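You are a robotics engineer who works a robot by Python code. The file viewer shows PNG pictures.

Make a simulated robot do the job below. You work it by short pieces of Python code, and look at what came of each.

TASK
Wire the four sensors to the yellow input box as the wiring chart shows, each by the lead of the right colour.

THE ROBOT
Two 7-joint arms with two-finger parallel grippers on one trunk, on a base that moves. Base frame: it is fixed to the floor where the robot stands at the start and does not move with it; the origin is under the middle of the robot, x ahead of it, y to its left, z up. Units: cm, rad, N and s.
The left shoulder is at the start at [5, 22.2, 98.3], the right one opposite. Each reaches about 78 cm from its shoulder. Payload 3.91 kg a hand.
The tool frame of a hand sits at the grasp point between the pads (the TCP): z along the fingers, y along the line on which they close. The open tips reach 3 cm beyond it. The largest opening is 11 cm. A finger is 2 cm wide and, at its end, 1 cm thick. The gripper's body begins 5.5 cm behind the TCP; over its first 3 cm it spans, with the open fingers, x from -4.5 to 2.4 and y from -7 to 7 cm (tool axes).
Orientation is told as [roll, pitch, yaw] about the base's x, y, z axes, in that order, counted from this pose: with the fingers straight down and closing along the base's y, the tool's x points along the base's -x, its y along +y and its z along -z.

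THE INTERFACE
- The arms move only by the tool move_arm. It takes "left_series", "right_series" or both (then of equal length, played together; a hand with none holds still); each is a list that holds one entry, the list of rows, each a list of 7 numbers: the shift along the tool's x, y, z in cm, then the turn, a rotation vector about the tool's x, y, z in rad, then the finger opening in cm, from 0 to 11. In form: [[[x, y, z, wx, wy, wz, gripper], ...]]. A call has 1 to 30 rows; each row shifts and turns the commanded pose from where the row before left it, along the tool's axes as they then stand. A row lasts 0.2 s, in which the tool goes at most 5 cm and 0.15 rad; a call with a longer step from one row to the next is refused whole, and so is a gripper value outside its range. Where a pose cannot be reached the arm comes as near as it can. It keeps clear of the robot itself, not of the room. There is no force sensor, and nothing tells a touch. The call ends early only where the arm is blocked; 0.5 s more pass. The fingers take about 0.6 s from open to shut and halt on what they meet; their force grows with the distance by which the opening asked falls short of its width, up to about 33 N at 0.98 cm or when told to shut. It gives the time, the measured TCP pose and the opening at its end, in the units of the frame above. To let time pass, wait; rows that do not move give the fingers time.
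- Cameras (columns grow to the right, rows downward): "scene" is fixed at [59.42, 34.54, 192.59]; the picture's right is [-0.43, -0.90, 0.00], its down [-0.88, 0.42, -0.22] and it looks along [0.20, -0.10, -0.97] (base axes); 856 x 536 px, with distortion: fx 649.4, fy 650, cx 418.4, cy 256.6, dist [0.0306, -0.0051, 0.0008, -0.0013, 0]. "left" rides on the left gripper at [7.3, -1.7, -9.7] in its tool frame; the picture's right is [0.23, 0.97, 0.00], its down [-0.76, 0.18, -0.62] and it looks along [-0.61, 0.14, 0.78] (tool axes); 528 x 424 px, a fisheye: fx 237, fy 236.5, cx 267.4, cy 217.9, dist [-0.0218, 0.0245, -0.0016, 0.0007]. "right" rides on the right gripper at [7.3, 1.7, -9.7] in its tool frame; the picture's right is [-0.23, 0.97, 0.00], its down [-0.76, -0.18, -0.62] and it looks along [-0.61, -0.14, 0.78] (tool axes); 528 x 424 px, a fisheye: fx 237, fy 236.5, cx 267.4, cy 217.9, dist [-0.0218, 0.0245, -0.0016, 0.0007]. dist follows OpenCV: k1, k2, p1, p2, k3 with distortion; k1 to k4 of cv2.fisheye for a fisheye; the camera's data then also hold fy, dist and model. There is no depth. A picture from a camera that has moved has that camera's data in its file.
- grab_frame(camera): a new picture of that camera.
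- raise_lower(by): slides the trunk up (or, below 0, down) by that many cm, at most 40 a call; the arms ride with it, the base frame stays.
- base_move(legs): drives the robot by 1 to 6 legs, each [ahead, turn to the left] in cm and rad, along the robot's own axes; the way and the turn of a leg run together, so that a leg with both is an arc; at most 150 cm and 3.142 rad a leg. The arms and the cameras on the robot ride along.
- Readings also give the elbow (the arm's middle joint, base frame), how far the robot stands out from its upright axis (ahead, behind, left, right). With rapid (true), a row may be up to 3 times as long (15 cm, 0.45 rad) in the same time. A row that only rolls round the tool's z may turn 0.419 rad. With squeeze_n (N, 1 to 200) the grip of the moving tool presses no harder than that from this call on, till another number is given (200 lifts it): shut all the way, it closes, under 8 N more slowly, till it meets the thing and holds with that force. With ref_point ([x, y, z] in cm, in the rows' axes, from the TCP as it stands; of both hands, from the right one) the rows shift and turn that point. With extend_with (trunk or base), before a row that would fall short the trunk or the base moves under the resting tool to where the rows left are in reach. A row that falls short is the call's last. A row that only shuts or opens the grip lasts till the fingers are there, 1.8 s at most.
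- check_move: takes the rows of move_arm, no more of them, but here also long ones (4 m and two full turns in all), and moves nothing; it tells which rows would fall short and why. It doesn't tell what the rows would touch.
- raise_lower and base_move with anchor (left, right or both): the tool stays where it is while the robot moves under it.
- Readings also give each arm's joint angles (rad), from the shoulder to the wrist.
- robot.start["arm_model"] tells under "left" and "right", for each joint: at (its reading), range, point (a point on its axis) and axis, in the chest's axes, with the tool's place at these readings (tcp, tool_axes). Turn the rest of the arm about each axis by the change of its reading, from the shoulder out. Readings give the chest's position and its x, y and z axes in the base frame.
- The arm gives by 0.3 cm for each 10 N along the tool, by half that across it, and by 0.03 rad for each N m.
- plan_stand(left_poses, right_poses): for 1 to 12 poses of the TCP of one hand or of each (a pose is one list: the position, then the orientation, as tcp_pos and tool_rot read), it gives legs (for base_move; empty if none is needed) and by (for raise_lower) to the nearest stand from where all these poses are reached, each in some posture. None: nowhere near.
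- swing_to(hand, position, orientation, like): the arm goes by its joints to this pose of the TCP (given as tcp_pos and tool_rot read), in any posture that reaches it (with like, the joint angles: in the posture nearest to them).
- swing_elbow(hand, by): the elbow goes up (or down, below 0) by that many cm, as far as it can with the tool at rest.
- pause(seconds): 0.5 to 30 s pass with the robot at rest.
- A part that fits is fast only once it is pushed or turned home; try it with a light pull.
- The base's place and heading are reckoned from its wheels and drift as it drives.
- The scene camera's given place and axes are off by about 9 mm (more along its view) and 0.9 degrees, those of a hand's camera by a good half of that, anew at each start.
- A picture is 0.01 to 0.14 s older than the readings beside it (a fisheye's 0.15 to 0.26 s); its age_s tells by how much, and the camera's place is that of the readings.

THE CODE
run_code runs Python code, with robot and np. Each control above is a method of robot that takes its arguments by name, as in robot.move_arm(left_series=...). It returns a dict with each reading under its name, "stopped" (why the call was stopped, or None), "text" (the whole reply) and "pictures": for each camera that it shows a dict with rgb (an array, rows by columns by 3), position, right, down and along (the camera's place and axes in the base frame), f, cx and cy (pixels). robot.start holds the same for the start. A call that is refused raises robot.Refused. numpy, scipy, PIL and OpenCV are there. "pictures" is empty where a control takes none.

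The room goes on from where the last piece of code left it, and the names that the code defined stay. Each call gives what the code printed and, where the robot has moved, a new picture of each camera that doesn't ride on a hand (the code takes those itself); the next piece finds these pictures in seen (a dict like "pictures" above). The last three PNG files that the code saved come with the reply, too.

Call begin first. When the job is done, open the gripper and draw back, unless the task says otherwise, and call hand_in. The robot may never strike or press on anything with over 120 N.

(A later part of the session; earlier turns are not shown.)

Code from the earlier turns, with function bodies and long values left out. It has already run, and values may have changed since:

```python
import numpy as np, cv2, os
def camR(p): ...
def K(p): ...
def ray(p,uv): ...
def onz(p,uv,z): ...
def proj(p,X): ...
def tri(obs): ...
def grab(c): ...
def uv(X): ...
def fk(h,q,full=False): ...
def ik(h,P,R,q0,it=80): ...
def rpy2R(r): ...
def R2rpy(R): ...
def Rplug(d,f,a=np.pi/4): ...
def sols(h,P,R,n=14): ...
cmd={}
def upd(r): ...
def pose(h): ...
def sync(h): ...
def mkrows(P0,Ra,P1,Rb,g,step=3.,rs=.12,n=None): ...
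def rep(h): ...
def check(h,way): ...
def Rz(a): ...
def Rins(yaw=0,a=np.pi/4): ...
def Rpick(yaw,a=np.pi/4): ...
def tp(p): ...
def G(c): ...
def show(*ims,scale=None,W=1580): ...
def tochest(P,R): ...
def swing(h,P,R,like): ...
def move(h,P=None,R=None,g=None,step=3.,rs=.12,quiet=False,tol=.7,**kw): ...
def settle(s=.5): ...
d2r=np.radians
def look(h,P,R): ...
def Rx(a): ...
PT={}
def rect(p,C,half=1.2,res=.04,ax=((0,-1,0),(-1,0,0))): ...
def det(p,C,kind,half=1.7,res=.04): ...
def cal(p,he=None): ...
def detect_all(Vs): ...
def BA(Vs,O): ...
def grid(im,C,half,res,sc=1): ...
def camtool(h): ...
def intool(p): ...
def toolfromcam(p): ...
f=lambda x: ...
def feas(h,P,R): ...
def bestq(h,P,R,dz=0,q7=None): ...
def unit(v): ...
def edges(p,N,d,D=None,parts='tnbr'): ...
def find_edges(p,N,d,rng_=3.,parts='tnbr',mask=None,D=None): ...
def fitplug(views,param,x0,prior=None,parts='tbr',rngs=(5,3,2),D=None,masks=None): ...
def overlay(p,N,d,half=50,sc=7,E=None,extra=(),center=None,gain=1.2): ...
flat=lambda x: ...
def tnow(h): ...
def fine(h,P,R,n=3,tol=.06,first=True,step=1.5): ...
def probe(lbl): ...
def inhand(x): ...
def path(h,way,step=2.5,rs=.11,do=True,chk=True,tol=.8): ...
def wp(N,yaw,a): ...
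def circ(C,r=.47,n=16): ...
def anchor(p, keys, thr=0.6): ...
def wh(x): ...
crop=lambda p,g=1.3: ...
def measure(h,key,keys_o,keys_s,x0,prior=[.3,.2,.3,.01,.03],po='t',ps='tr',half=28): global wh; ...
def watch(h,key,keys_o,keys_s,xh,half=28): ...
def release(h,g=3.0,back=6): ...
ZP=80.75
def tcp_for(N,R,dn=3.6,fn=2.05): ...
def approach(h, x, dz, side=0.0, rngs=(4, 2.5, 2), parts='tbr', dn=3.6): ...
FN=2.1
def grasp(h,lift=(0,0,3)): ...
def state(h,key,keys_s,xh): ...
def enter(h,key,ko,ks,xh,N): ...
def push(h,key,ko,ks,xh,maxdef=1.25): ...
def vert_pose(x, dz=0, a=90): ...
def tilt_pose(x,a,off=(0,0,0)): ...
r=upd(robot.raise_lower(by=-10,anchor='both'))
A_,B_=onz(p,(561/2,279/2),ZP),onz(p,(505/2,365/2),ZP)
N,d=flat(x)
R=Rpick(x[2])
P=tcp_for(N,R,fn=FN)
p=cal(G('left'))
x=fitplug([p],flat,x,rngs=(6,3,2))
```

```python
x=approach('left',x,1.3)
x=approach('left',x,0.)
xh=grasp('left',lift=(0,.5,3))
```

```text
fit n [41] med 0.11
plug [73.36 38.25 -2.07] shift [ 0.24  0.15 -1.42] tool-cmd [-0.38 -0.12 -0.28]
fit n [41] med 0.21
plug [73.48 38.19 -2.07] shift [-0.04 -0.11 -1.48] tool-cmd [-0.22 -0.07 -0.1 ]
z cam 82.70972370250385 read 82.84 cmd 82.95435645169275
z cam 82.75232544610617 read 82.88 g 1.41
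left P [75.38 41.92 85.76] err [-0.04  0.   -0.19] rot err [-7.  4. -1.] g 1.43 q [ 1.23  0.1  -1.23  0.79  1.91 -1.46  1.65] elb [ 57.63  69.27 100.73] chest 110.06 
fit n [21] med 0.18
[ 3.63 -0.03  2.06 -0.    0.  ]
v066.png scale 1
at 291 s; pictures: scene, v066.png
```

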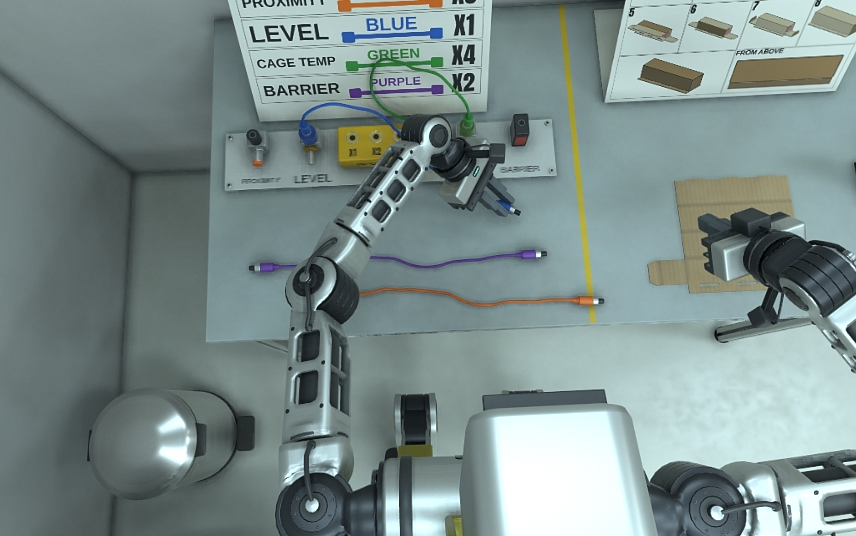

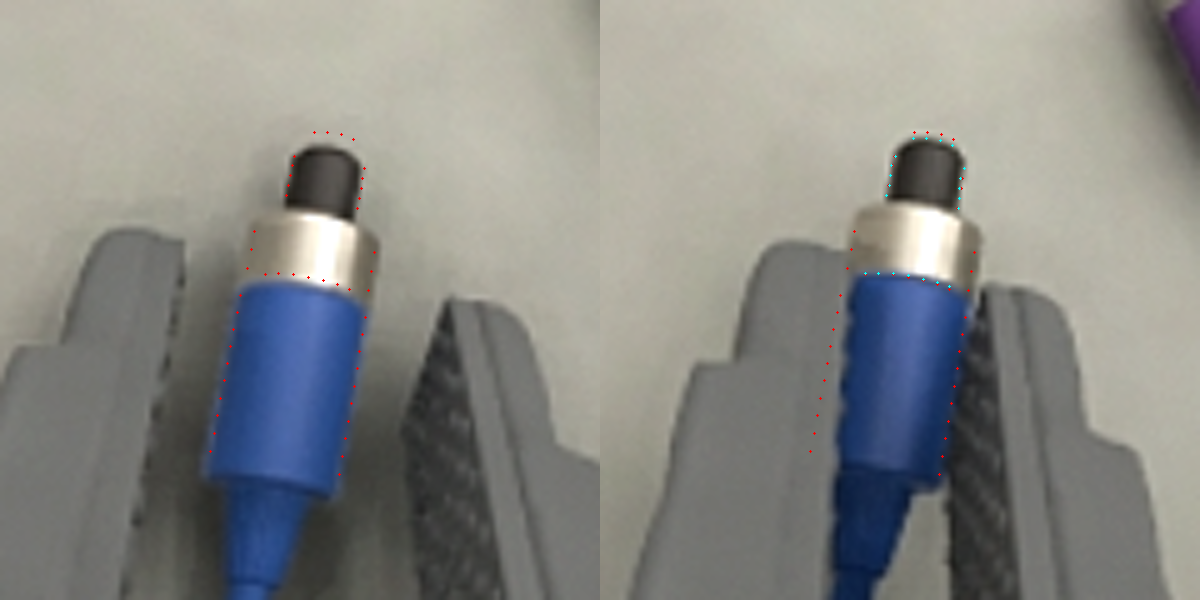

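```python
S=PT['X1']
path('left',[wp((73,42,88),1.0,120),wp((74,47,92),.7,90),wp((76,53,93),.35,65),wp((78,59,92),.1,45)])
settle(); show(G('left')['rgb'],G('right')['rgb'])
```

```text
left P [75.76 58.8  95.42] err [-0.2   0.01 -0.18] rot err [-1.  4.  1.] g 1.43 q [ 1.72  0.66 -1.78  2.    0.84 -1.37  1.58] elb [ 53.74  85.17 113.35] chest 109.87 
v067.png scale 1.496
at 296 s; pictures: scene, v067.png
```

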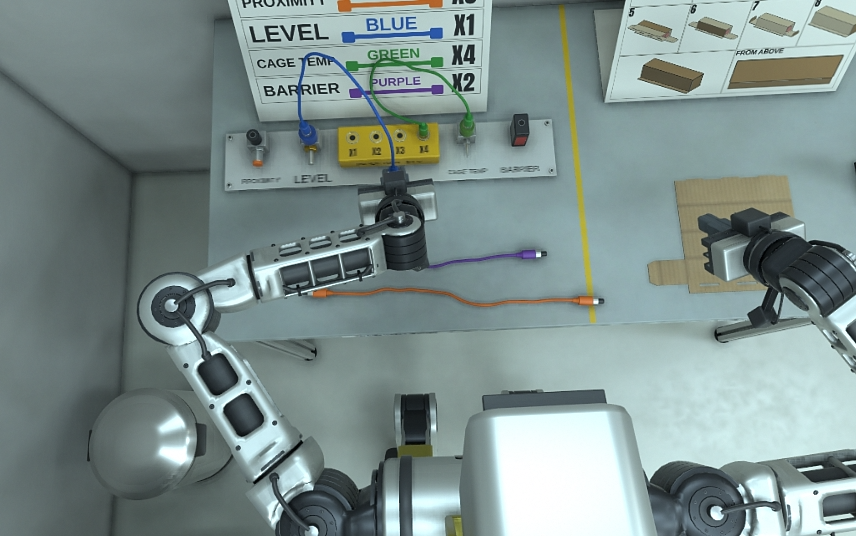

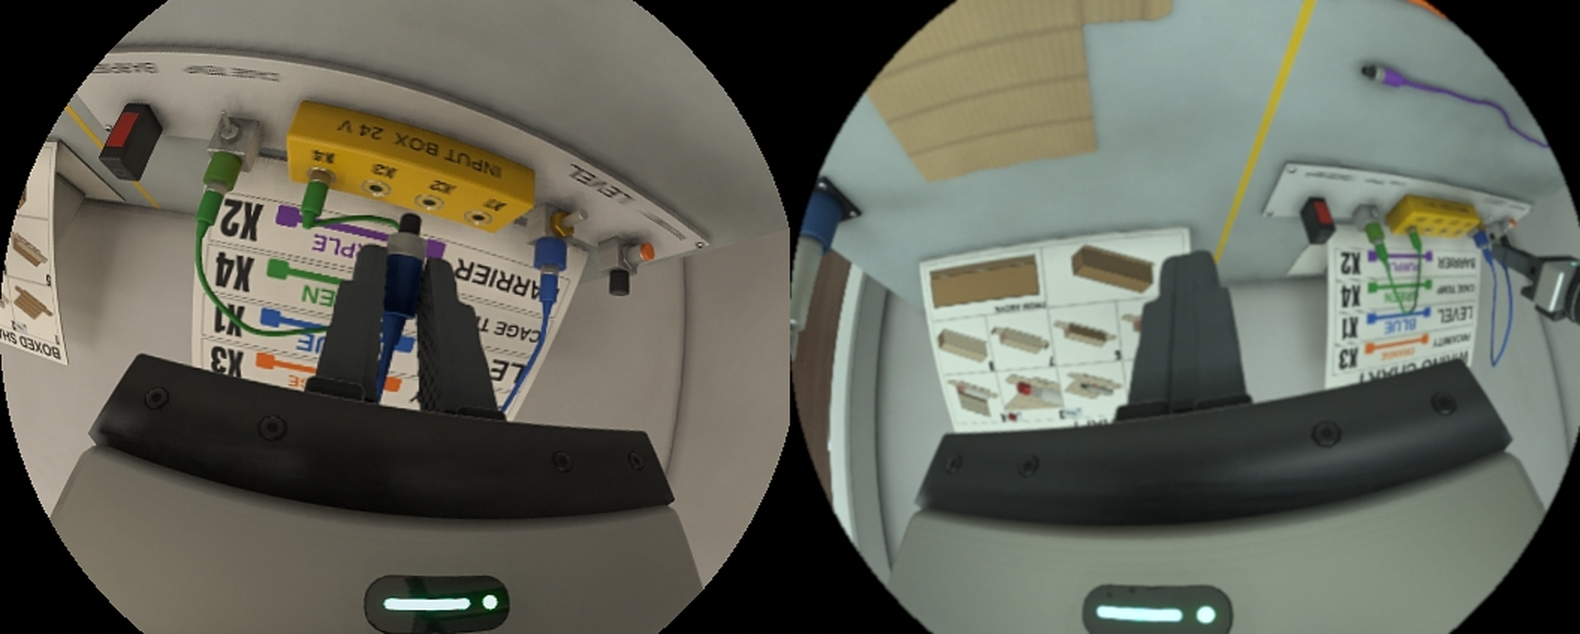

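```python
path('left',[wp((84,65,90.5),0,45),wp(S+(0,0,4.5),0,45),wp(S+(0,0,2.2),0,45)])
path('right',[((70,34,101),Rins(.55,d2r(48))),((75,49,95.5),Rins(.6,d2r(42)))])
settle()
xh[2]=2.02
xh,N,d=measure('left','X1',['X1','X2','X3'],['X1','X2','X3'],xh,prior=[.3,.2,.08,.003,.003],half=28)
```

```text
left P [85.74 66.52 89.76] err [-0.26 -0.06 -0.37] rot err [-1.  3.  2.] g 1.43 q [ 1.58  0.73 -1.81  1.6   0.83 -0.93  1.21] elb [ 52.73  86.64 109.68] chest 110.03 
right P [75.18 49.02 95.53] err [0.18 0.02 0.03] rot err [-5. -3. -3.] g 0.0 q [ 1.39  0.42 -1.43  1.84  0.79 -1.12  0.92] elb [ 56.75  13.3  105.13] chest 110.09 
    X1 score 0.91 dpx [0.04 0.59]
    X2 score 0.95 dpx [-0.04  0.62]
    X3 score 0.97 dpx [-0.11  0.55]
   shift [-0.03  0.   -0.07]
    X1 score 0.96 dpx [2.99 0.18]
    X2 score 0.97 dpx [2.97 0.09]
    X3 score 0.97 dpx [ 2.43 -0.26]
   shift [ 0.02 -0.19  0.02]
fit n [14, 21] med 0.35
inhand [ 3.58 -0.02  2.11 -0.    0.  ] N-S [-0.17 -0.16  1.95] tip-S [-0.17 -0.16  0.8 ] d [-0. -0. -1.] tool-cmd [-0.21 -0.15 -0.26]
v068.png scale 1
at 302 s; pictures: scene, v068.png
```

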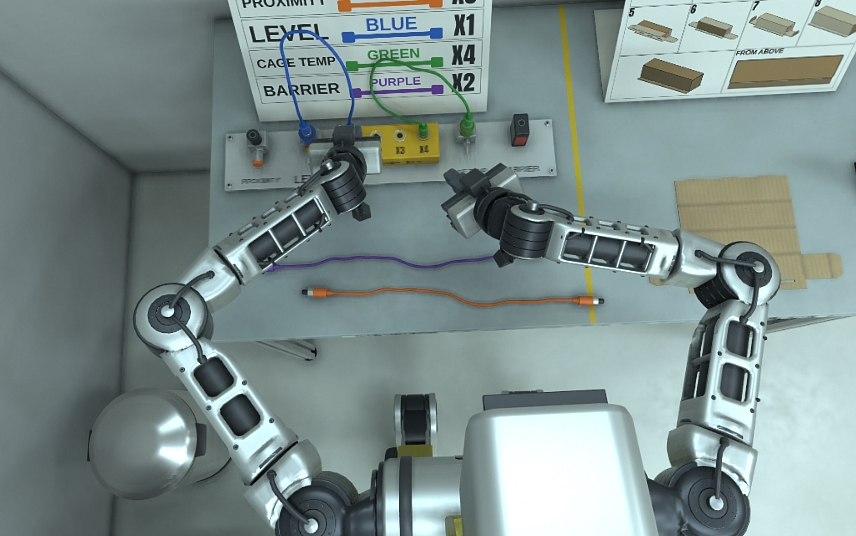

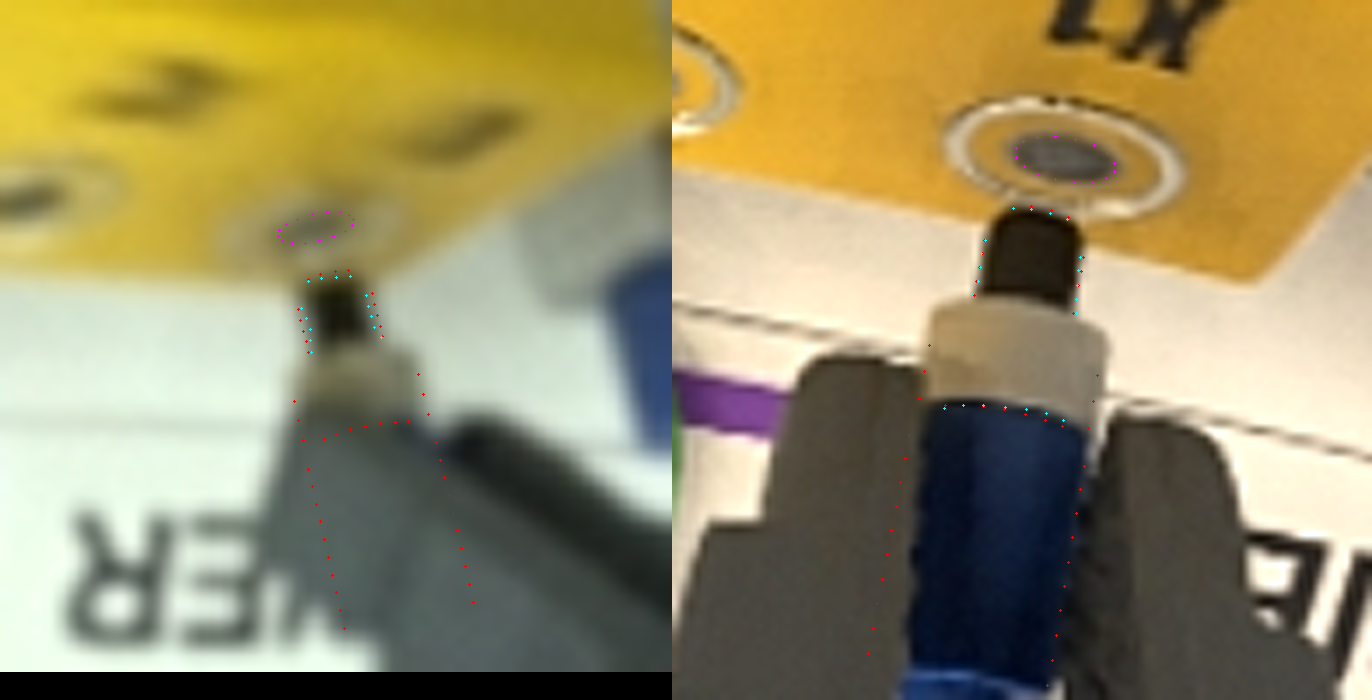

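```python
def enter(h,key,ko,ks,xh,N,bias=(.07,0,0)):
    S=PT[key]+bias; e=N-S
    move(h,cmd[h][0]+(-e[0],-e[1],1.55-e[2]),step=.5,quiet=True); settle()
    xh2,N,d=measure(h,key,ko,ks,xh,prior=[.03,.03,.05,.003,.003]); e=N-S
    if np.hypot(*e[:2])>.25: print('too far'); return xh2
    move(h,cmd[h][0]+(-e[0],-e[1],-.2),step=.5,quiet=True)
    move(h,cmd[h][0]+(0,0,.72-(e[2]-.2)),step=.2,quiet=True); settle()
    watch(h,key,ko,ks,xh2); return xh2
xh=enter('left','X1',['X2','X3'],['X2','X3'],xh,N)
```

```text
X2 score 0.95 dpx [-0.07  0.65]
    X3 score 0.97 dpx [-0.06  0.56]
   shift [-0.04  0.   -0.07]
    X2 score 0.97 dpx [ 0.11 -0.09]
    X3 score 0.96 dpx [-0.03 -0.35]
   shift [ 0.01 -0.01  0.  ]
fit n [14, 21] med 0.2
inhand [ 3.57 -0.01  2.13 -0.    0.  ] N-S [0.15 0.17 1.56] tip-S [0.15 0.17 0.41] d [-0. -0. -1.] tool-cmd [-0.16  0.02 -0.25]
v069.png scale 1
N-S [ 0.09 -0.    0.86] tool-cmd [-0.15  0.01 -0.12] read-cmd [-0.09  0.02 -0.19] rot [ 2. -1.  7.] g 1.43
v070.png scale 1
at 305 s; pictures: scene, v069.png, v070.png
```

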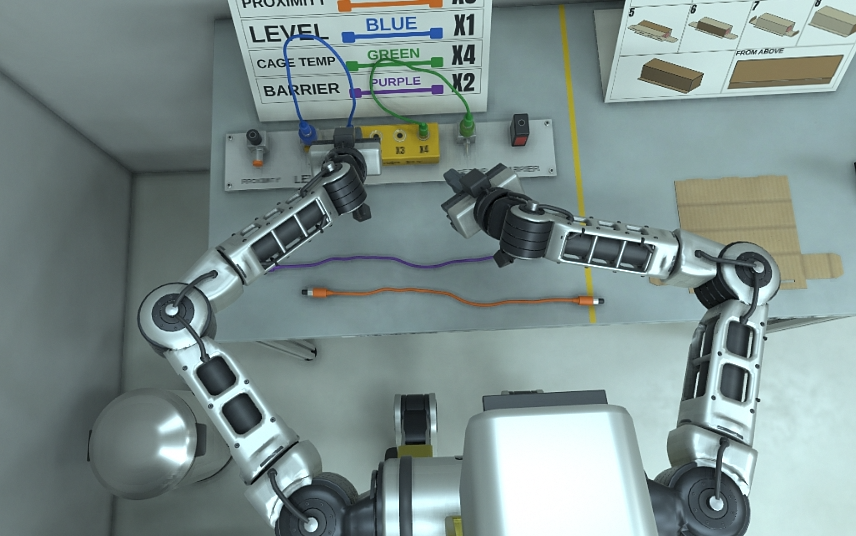

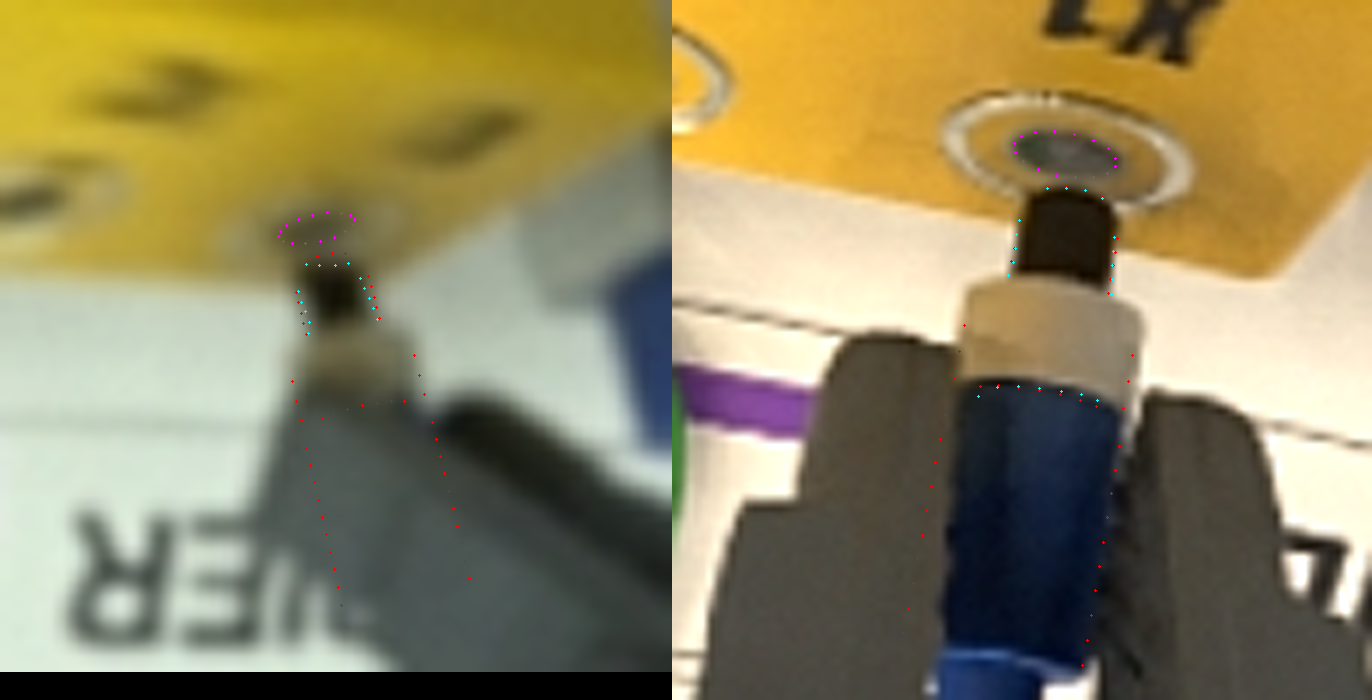

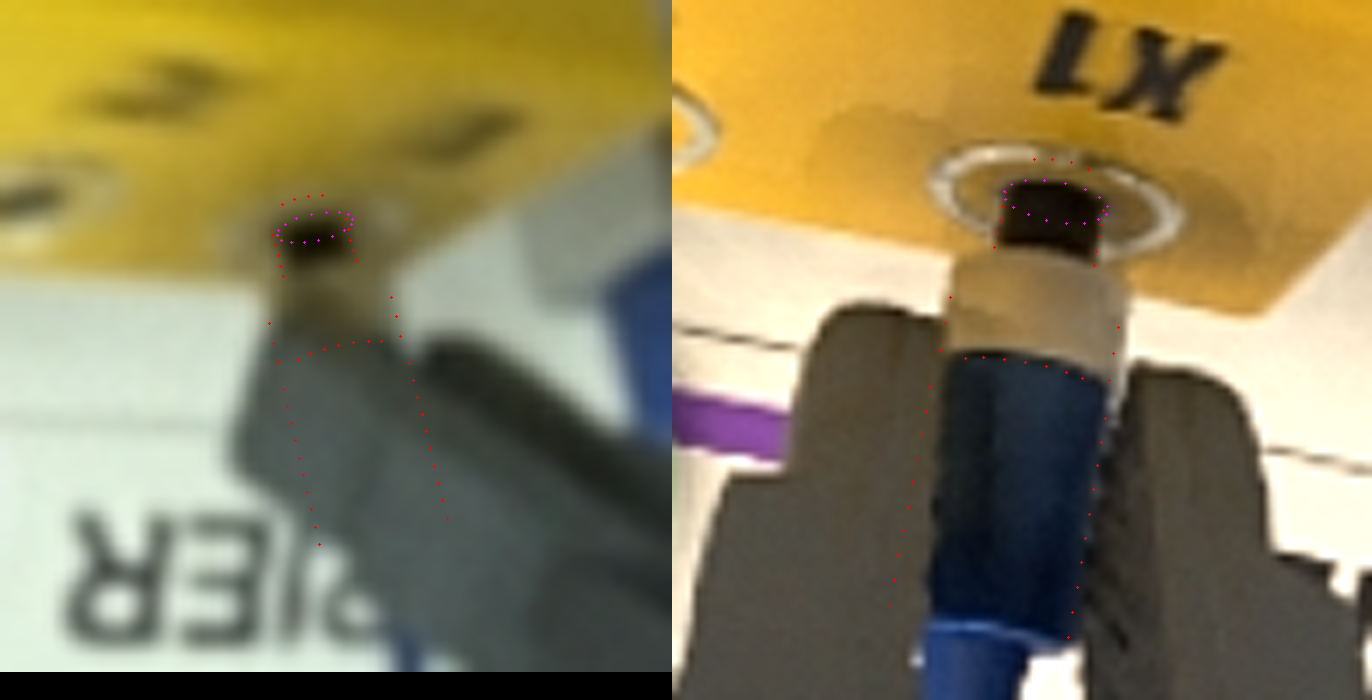

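```python
def push(h,key,ko,ks,xh,z0=0.,maxdef=1.25):
    for i in range(8):
        move(h,cmd[h][0]+(0,0,-.3),step=.15,quiet=True,tol=2.); settle()
        e,df=state(h,key,ks,xh); dz=df[2]-z0
        if e[2]<.13 or dz>maxdef: break
    if e[2]<.13:
        if dz<.55: move(h,cmd[h][0]+(0,0,-.25),step=.15,quiet=True,tol=2.); settle(); e,df=state(h,key,ks,xh); dz=df[2]-z0
        move(h,cmd[h][0]+(0,0,dz+.22),step=.25,quiet=True,tol=2.); settle(); print('pull:')
    watch(h,key,ko,ks,xh)
push('left','X1',['X2','X3'],['X2','X3'],xh,z0=-.25)
```

```text
N-S [0.06 0.02 0.65] tool-cmd [-0.18  0.03 -0.04] read-cmd [-0.24 -0.02 -0.  ] g 1.43
  N-S [ 0.14 -0.01  0.54] tool-cmd [-0.12 -0.02  0.15] read-cmd [-0.22  0.06  0.26] g 1.43
  N-S [ 0.13 -0.02  0.47] tool-cmd [-0.15 -0.01  0.37] read-cmd [-0.27  0.02  0.39] g 1.43
  N-S [0.07 0.01 0.12] tool-cmd [-0.19  0.02  0.33] read-cmd [-0.16  0.13  0.28] g 1.43
pull:
N-S [0.12 0.   0.12] tool-cmd [-0.09  0.03 -0.45] read-cmd [-0.22  0.01 -0.32] rot [1. 6. 2.] g 1.43
v071.png scale 1
at 312 s; pictures: scene, v071.png
```

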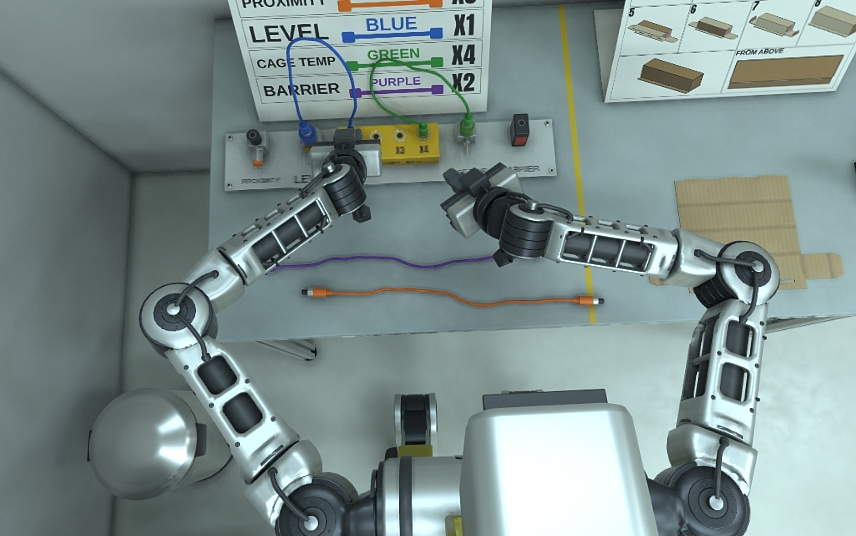

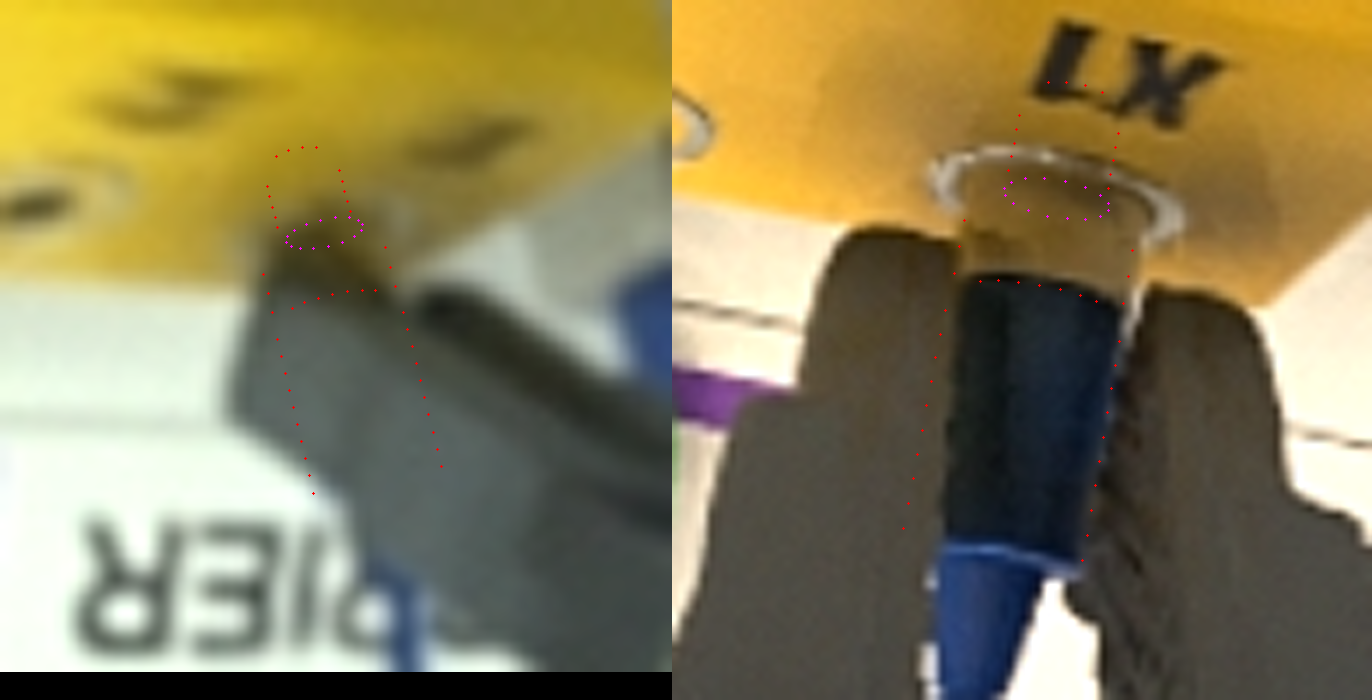

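```python
move('left',cmd['left'][0]+(0,0,-.8),step=.2,quiet=True,tol=2); settle(); state('left','X1',['X2','X3'],xh)
move('left',cmd['left'][0]+(0,0,-.3),step=.15,quiet=True,tol=2); settle(); e,df=state('left','X1',['X2','X3'],xh)
move('left',cmd['left'][0]+(0,0,df[2]+.25+.2),step=.25,quiet=True,tol=2); settle()
watch('left','X1',['X2','X3'],['X2','X3'],xh)
```

```text
N-S [0.09 0.   0.05] tool-cmd [-0.17  0.02  0.26] read-cmd [-0.21  0.02  0.19] g 1.43
  N-S [0.08 0.01 0.02] tool-cmd [-0.2   0.02  0.52] read-cmd [-0.21  0.01  0.46] g 1.43
N-S [0.07 0.02 0.03] tool-cmd [-0.14  0.06 -0.4 ] read-cmd [-0.12  0.06 -0.35] rot [-3.  8.  1.] g 1.43
v072.png scale 1
at 316 s; pictures: scene, v072.png
```

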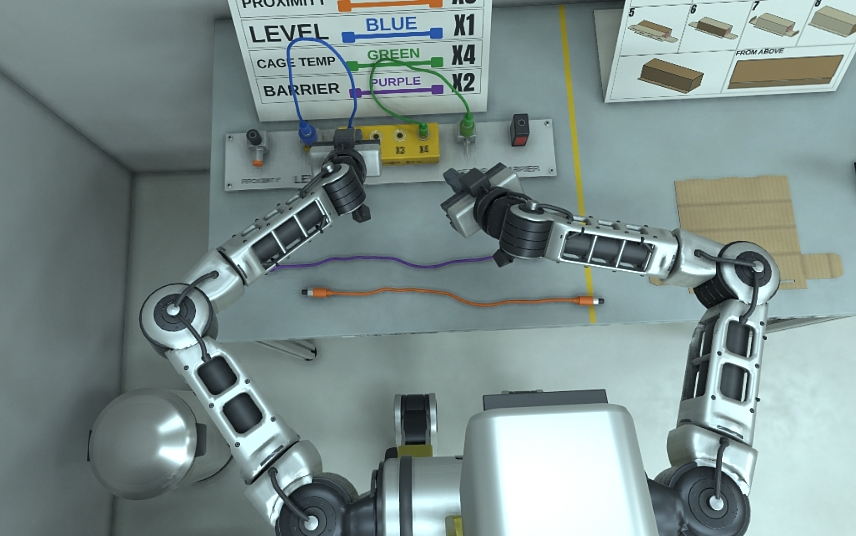

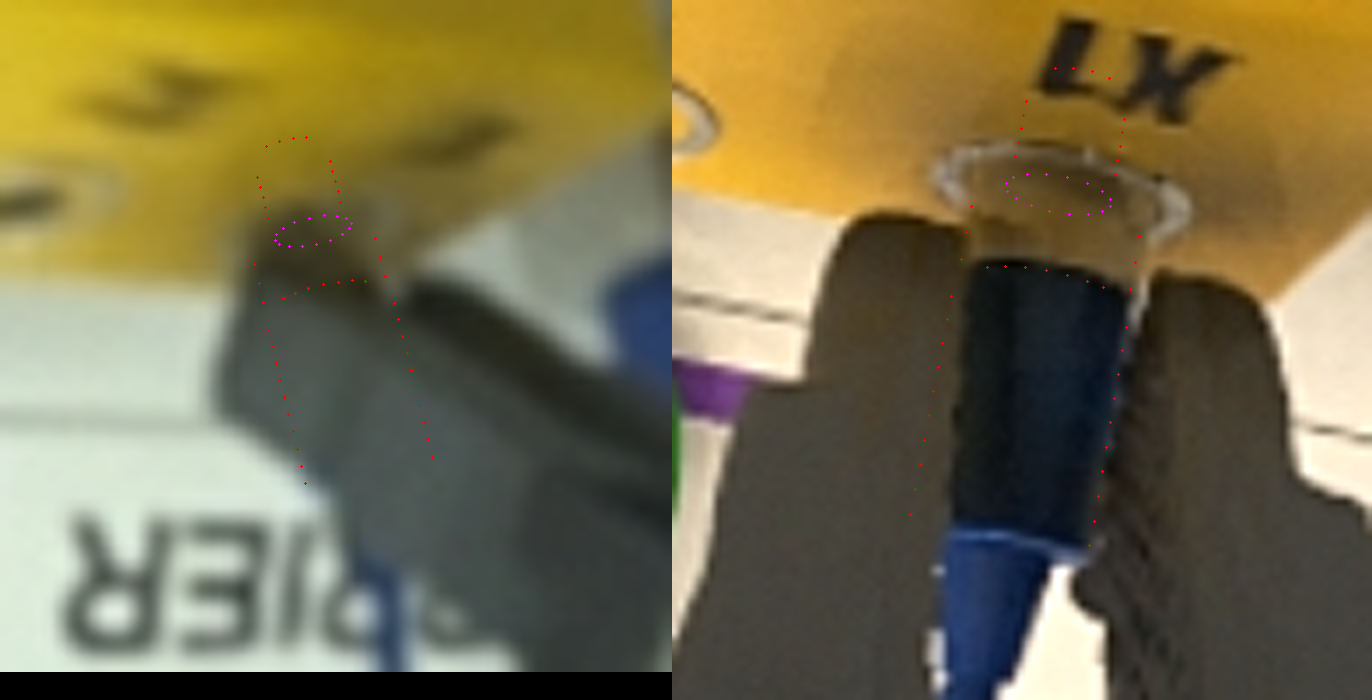

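```python
move('left',cmd['left'][0]+(0,0,-.18),quiet=True)
release('left')
path('right',[((68,34,100),Rins(.6,d2r(70)))])
path('left',[((68,76,102),Rins(-.2,d2r(60)))])
for lab,h,N_,yws in[('puL later','left',(73,70),(2.05,2.25)),('puR now','right',(66.4,34.3),(-1.58,)),('orL','left',(61.3,75.1),(1.5,)),('orR later','left',(72,49),(-2.1,-2.3))]:
  for yw in yws:
    Rr=Rpick(yw); Pp=tcp_for((*N_,ZP),Rr)
    print(lab,yw,[(dz,round(float(bestq(h,Pp,Rr,dz)[0]),2)) for dz in(-6,0,5,10)])
```

```text
left P [79.7  66.55 91.99] err [-0.46 -0.02 -0.38] rot err [-3.  2.  1.] g 3.02 q [ 1.65  0.87 -1.81  1.9   0.79 -1.05  1.31] elb [ 49.77  89.85 110.7 ] chest 109.88 
right P [68.22 33.87 99.91] err [ 0.22 -0.13 -0.09] rot err [ 4. -1. -2.] g 0.0 q [ 1.55  0.77 -1.31  2.    1.46 -1.51  0.62] elb [ 51.47   4.18 111.07] chest 110.87 
left P [ 67.91  75.92 101.6 ] err [-0.09 -0.08 -0.4 ] rot err [-5.  1. -1.] g 3.02 q [ 1.89  1.35 -1.65  2.13  1.47 -1.3   0.61] elb [ 37.31  96.9  113.14] chest 110.39 
puL later 2.05 [(-6, 0.17), (0, 0.2), (5, 0.26), (10, 0.25)]
puL later 2.25 [(-6, 0.11), (0, 0.11), (5, -1.0), (10, -1.0)]
puR now -1.58 [(-6, 0.19), (0, 0.26), (5, 0.26), (10, 0.26)]
orL 1.5 [(-6, 0.22), (0, 0.28), (5, 0.24), (10, 0.32)]
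orR later -2.1 [(-6, 0.58), (0, 0.63), (5, 0.63), (10, 0.59)]
orR later -2.3 [(-6, 0.43), (0, 0.46), (5, 0.45), (10, -1.0)]
at 324 s; pictures: scene
```

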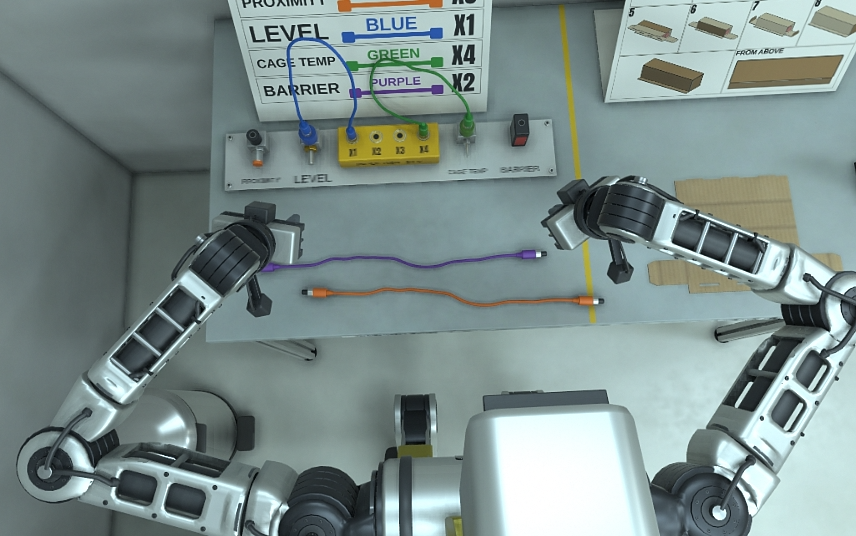

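```python
path('right',[((64,18,104),Rins(.5,d2r(70)))])
upd(robot.raise_lower(by=8,anchor='both')); settle()
for h in('left','right'): rep(h)
x=np.array([66.06,84.3,1.59]); N,d=flat(x); R=Rpick(x[2]); P=tcp_for(N,R,fn=FN)
way=[((67,78,98),Rins(-.8,d2r(95))),(P+(0,0,9),R),(P+(0,0,3),R)]
path('left',way+[(P,R)],do=False)
path('left',way); settle()
p=cal(G('left')); x=fitplug([p],flat,x,rngs=(8,4,2)); print(x,toolfromcam(p)[0]-cmd['left'][0])
show(overlay(p,*flat(x),E=fitplug.E[0],half=70,sc=5),p['rgb'],scale=1)
```

```text
right P [ 64.09  17.99 104.14] err [ 0.09 -0.01  0.14] rot err [-4. -4. -1.] g 0.0 q [ 1.55  1.27 -1.13  2.1   1.67 -1.61  0.34] elb [ 39.13  -3.98 110.94] chest 110.39 
left P [ 67.94  75.95 101.49] err [-0.06 -0.05 -0.51] rot err [-5.  4. -2.] g 3.02 q [ 1.7   1.38 -1.74  2.16  1.26 -1.09  0.68] elb [ 37.13  96.89 119.4 ] chest 118.7 
right P [ 64.12  17.98 104.04] err [ 0.12 -0.02  0.04] rot err [-4. -6. -3.] g 0.0 q [ 1.39  1.34 -1.25  2.18  1.5  -1.39  0.34] elb [ 37.78  -4.77 117.95] chest 118.7 
ok
left P [65.9  80.57 85.53] err [-0.22 -0.13 -0.32] rot err [1. 5. 1.] g 3.02 q [ 1.53  0.7  -2.19  1.7   1.1  -1.66 -0.4 ] elb [ 52.92  86.12 116.22] chest 118.24 
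fit n [41] med 0.21
[65.96 84.48  1.58] [-0.18 -0.12 -0.36]
v073.png scale 1
at 333 s; pictures: scene, v073.png
```

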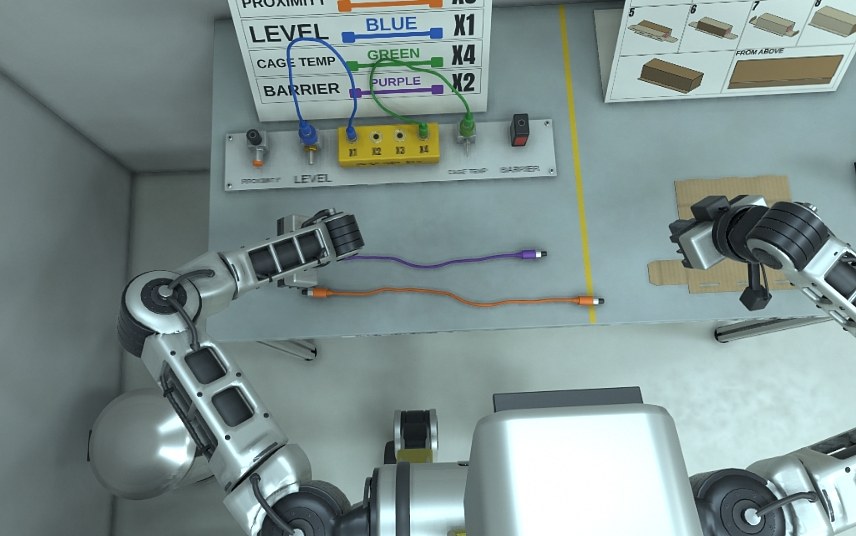

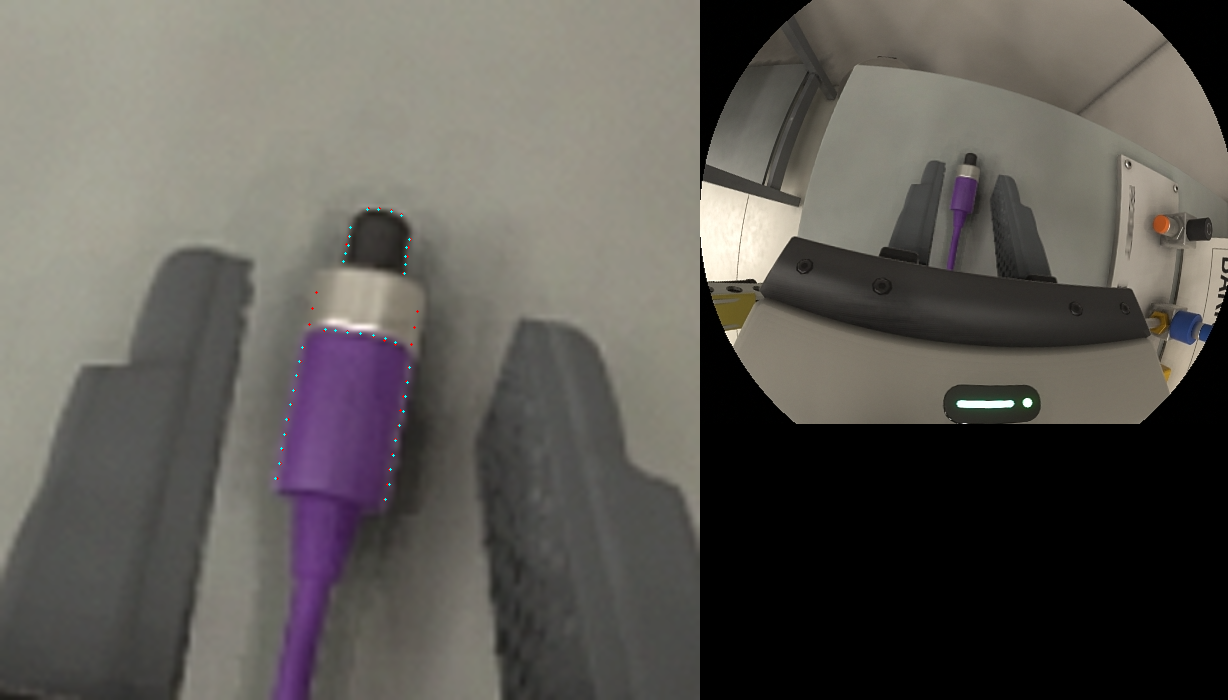

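```python
x=approach('left',x,1.3)
x=approach('left',x,0.)
xhL=grasp('left',lift=(0,-.5,2.5))
path('left',[wp((66,83,83.8),-1.56,115),wp((66,81,83.5),-1.5,80)])
path('right',[((66,26,100),Rins(.9,d2r(95)))]); move('right',g=3.0,quiet=True)
settle(); b=cal(G('right')); show(G('left')['rgb'],b['rgb'])
```

```text
fit n [41] med 0.2
plug [65.95 84.47  1.58] shift [ 0.05  0.29 -1.37] tool-cmd [-0.18 -0.12 -0.33]
fit n [41] med 0.2
plug [65.95 84.41  1.58] shift [-0.13 -0.06 -1.17] tool-cmd [-0.05 -0.13 -0.46]
z cam 82.83664341190077 read 82.87 cmd 83.30537742617435
z cam 82.83662020270178 read 82.87 g 1.44
left P [65.94 80.35 85.43] err [-0.11 -0.09 -0.38] rot err [-0.  6.  1.] g 1.44 q [ 1.52  0.7  -2.17  1.7   1.09 -1.66 -0.41] elb [ 53.07  86.29 115.91] chest 118.23 
fit n [21] med 0.2
[ 3.65 -0.03  2.06 -0.    0.  ]
v074.png scale 1
left P [66.06 80.55 87.19] err [ 0.04 -0.06 -0.43] rot err [-6.  1.  5.] g 1.44 q [ 1.5   1.2  -1.9   1.7   1.66 -1.09 -1.05] elb [ 41.78  95.12 117.06] chest 118.38 
right P [ 65.9   25.96 100.08] err [-0.1  -0.04  0.08] rot err [-5. -4.  2.] g 0.0 q [ 1.46  0.81 -1.41  1.87  1.53 -1.76  0.15] elb [ 51.03   3.49 116.33] chest 118.4 
v075.png scale 1.496
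at 344 s; pictures: scene, v074.png, v075.png
```

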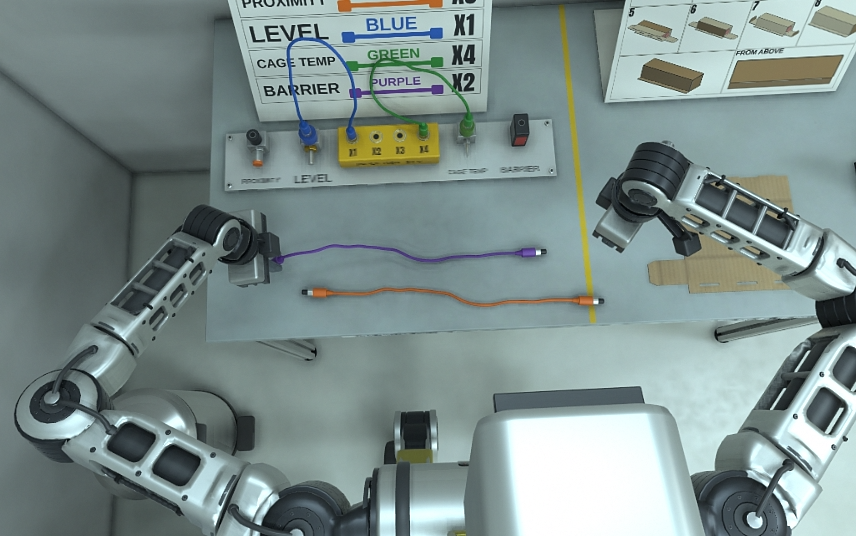

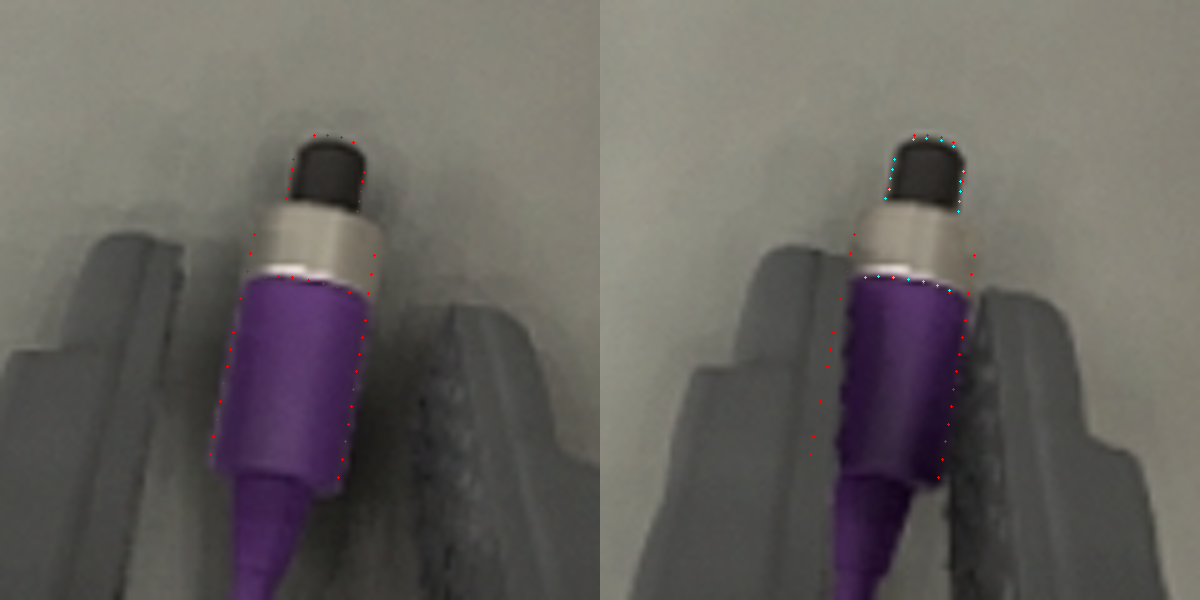

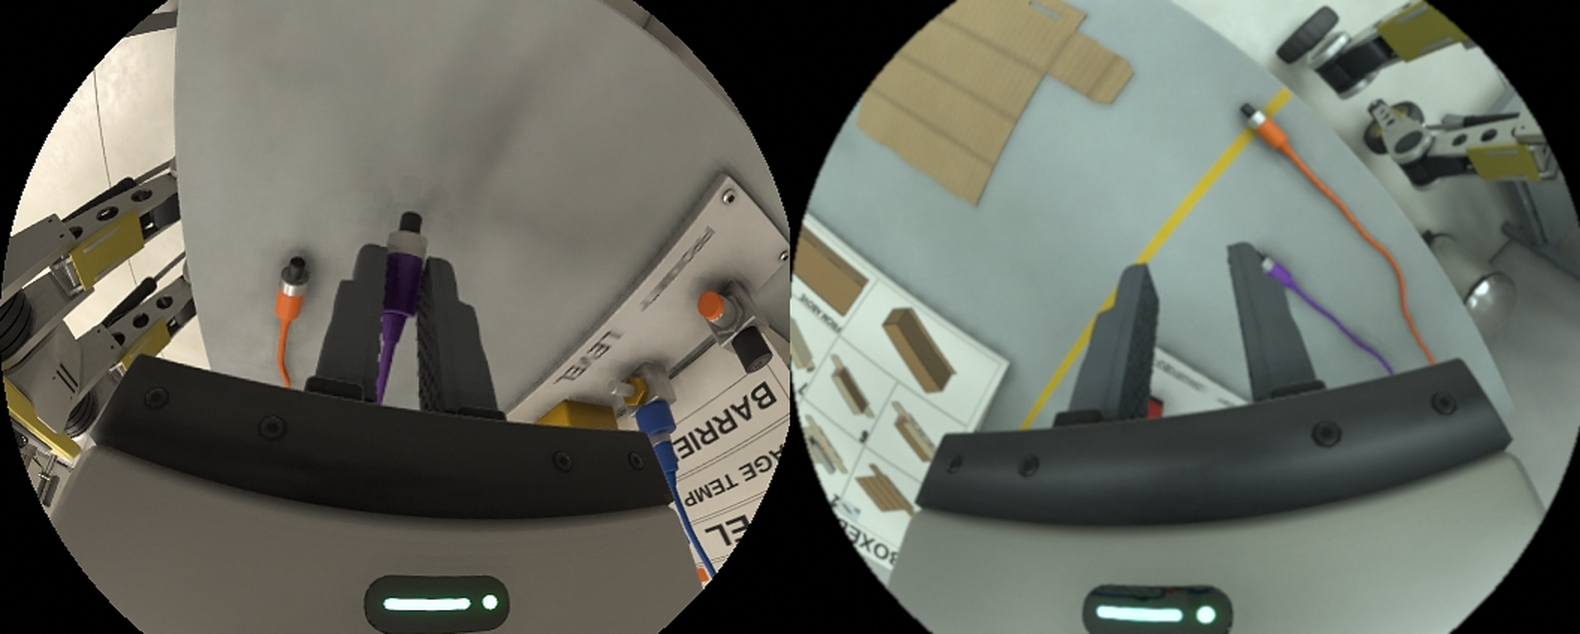

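```python
x=np.array([66.65,34.4,-1.55]); N,d=flat(x); R=Rpick(x[2]); P=tcp_for(N,R,fn=FN)
way=[(P+(0,0,9),R),(P+(0,0,3),R)]
path('right',way+[(P,R)],do=False)
path('right',way); settle()
p=cal(G('right')); x=fitplug([p],flat,x,rngs=(8,4,2)); print(x,toolfromcam(p)[0]-cmd['right'][0])
show(overlay(p,*flat(x),E=fitplug.E[0],half=70,sc=5),p['rgb'],scale=1)
```

```text
ok
right P [66.46 37.89 85.92] err [-0.12 -0.11  0.07] rot err [-6.  3.  1.] g 3.03 q [ 1.51 -0.11 -2.19  1.24  1.53 -1.75 -0.23] elb [ 58.42  28.72 115.27] chest 118.25 
fit n [41] med 0.2
[66.84 34.47 -1.55] [-0.08  0.09  0.07]
v076.png scale 1
at 348 s; pictures: scene, v076.png
```

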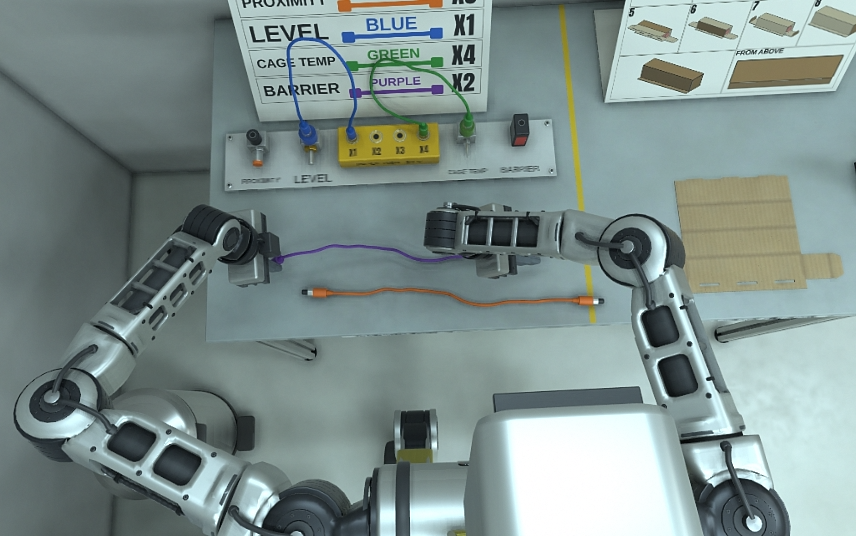

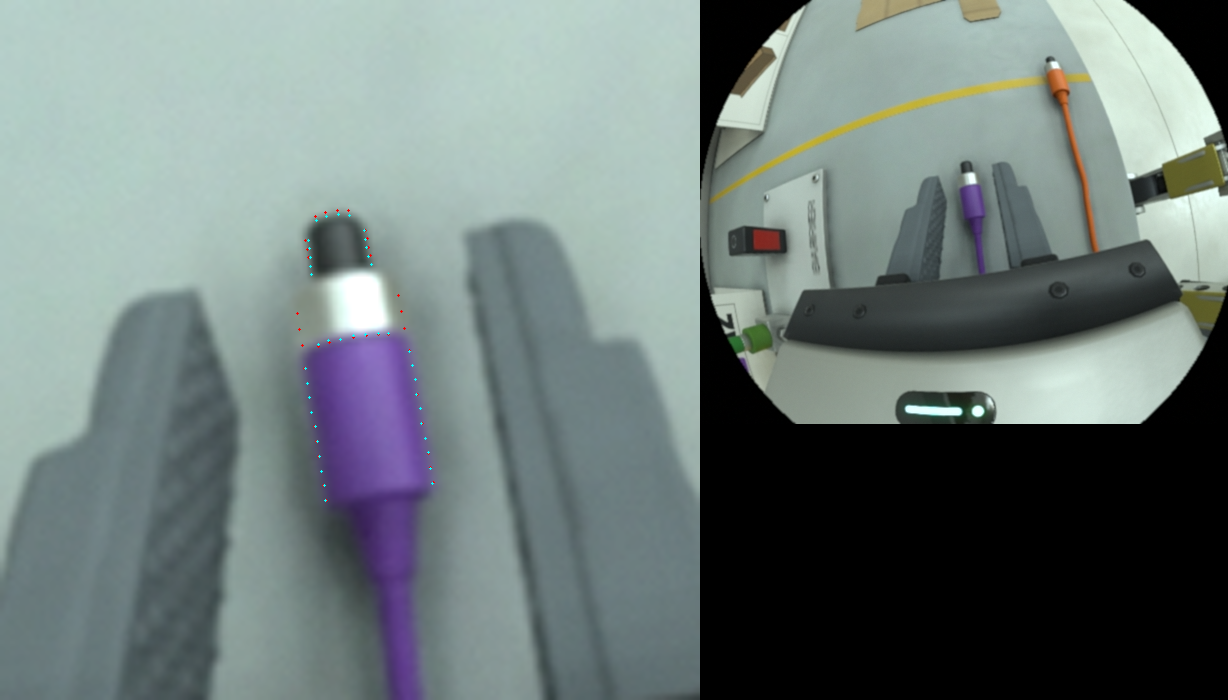

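```python
x=approach('right',x,1.3)
x=approach('right',x,0.)
xhR=grasp('right',lift=(0,1.2,2.5))
path('right',[wp((67,38,84),1.55,115),wp((67.5,41,85.5),1.45,80)])
path('left',[wp((68,76,87),-1.2,70),wp((70,72,90),-.9,55)])
path('right',[wp((70,41,89),1.1,65),wp((74,40,92),.6,50)])
settle(); show(G('left')['rgb'],G('right')['rgb'])
```

```text
fit n [41] med 0.2
plug [66.84 34.47 -1.55] shift [ 0.26 -0.01 -1.82] tool-cmd [-0.07  0.08  0.12]
fit n [41] med 0.21
plug [66.81 34.39 -1.55] shift [-0.07 -0.07 -1.19] tool-cmd [-0.03  0.07  0.02]
z cam 82.83579843500273 read 82.8 cmd 82.83381390636887
z cam 82.7457787477871 read 82.87 g 1.45
right P [66.99 39.02 85.34] err [ 0.22 -0.1   0.01] rot err [-3. -0.  3.] g 1.45 q [ 1.47 -0.15 -2.17  1.16  1.51 -1.75 -0.26] elb [ 57.86  29.91 114.1 ] chest 118.25 
fit n [21] med 0.41
[3.75 0.12 2.06 0.   0.  ]
v077.png scale 1
right P [67.73 41.33 89.73] err [ 0.18 -0.05  0.11] rot err [ 6. -1. -0.] g 1.45 q [ 1.53  0.46 -1.83  1.7   1.53 -1.12 -0.21] elb [ 56.42  12.33 116.21] chest 117.91 
left P [69.1  72.93 93.56] err [-0.03 -0.16 -0.34] rot err [-5.  3. -3.] g 1.44 q [ 1.55  1.3  -1.85  1.92  1.7  -0.71 -0.39] elb [ 39.17  96.41 117.23] chest 117.91 
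right P [72.67 38.94 95.8 ] err [ 0.1  -0.08  0.04] rot err [ 1.  1. -5.] g 1.45 q [ 1.45  0.72 -1.7   1.98  0.87 -0.92  0.9 ] elb [ 52.69   5.52 114.85] chest 118.19 
v078.png scale 1.496
at 361 s; pictures: scene, v077.png, v078.png
```

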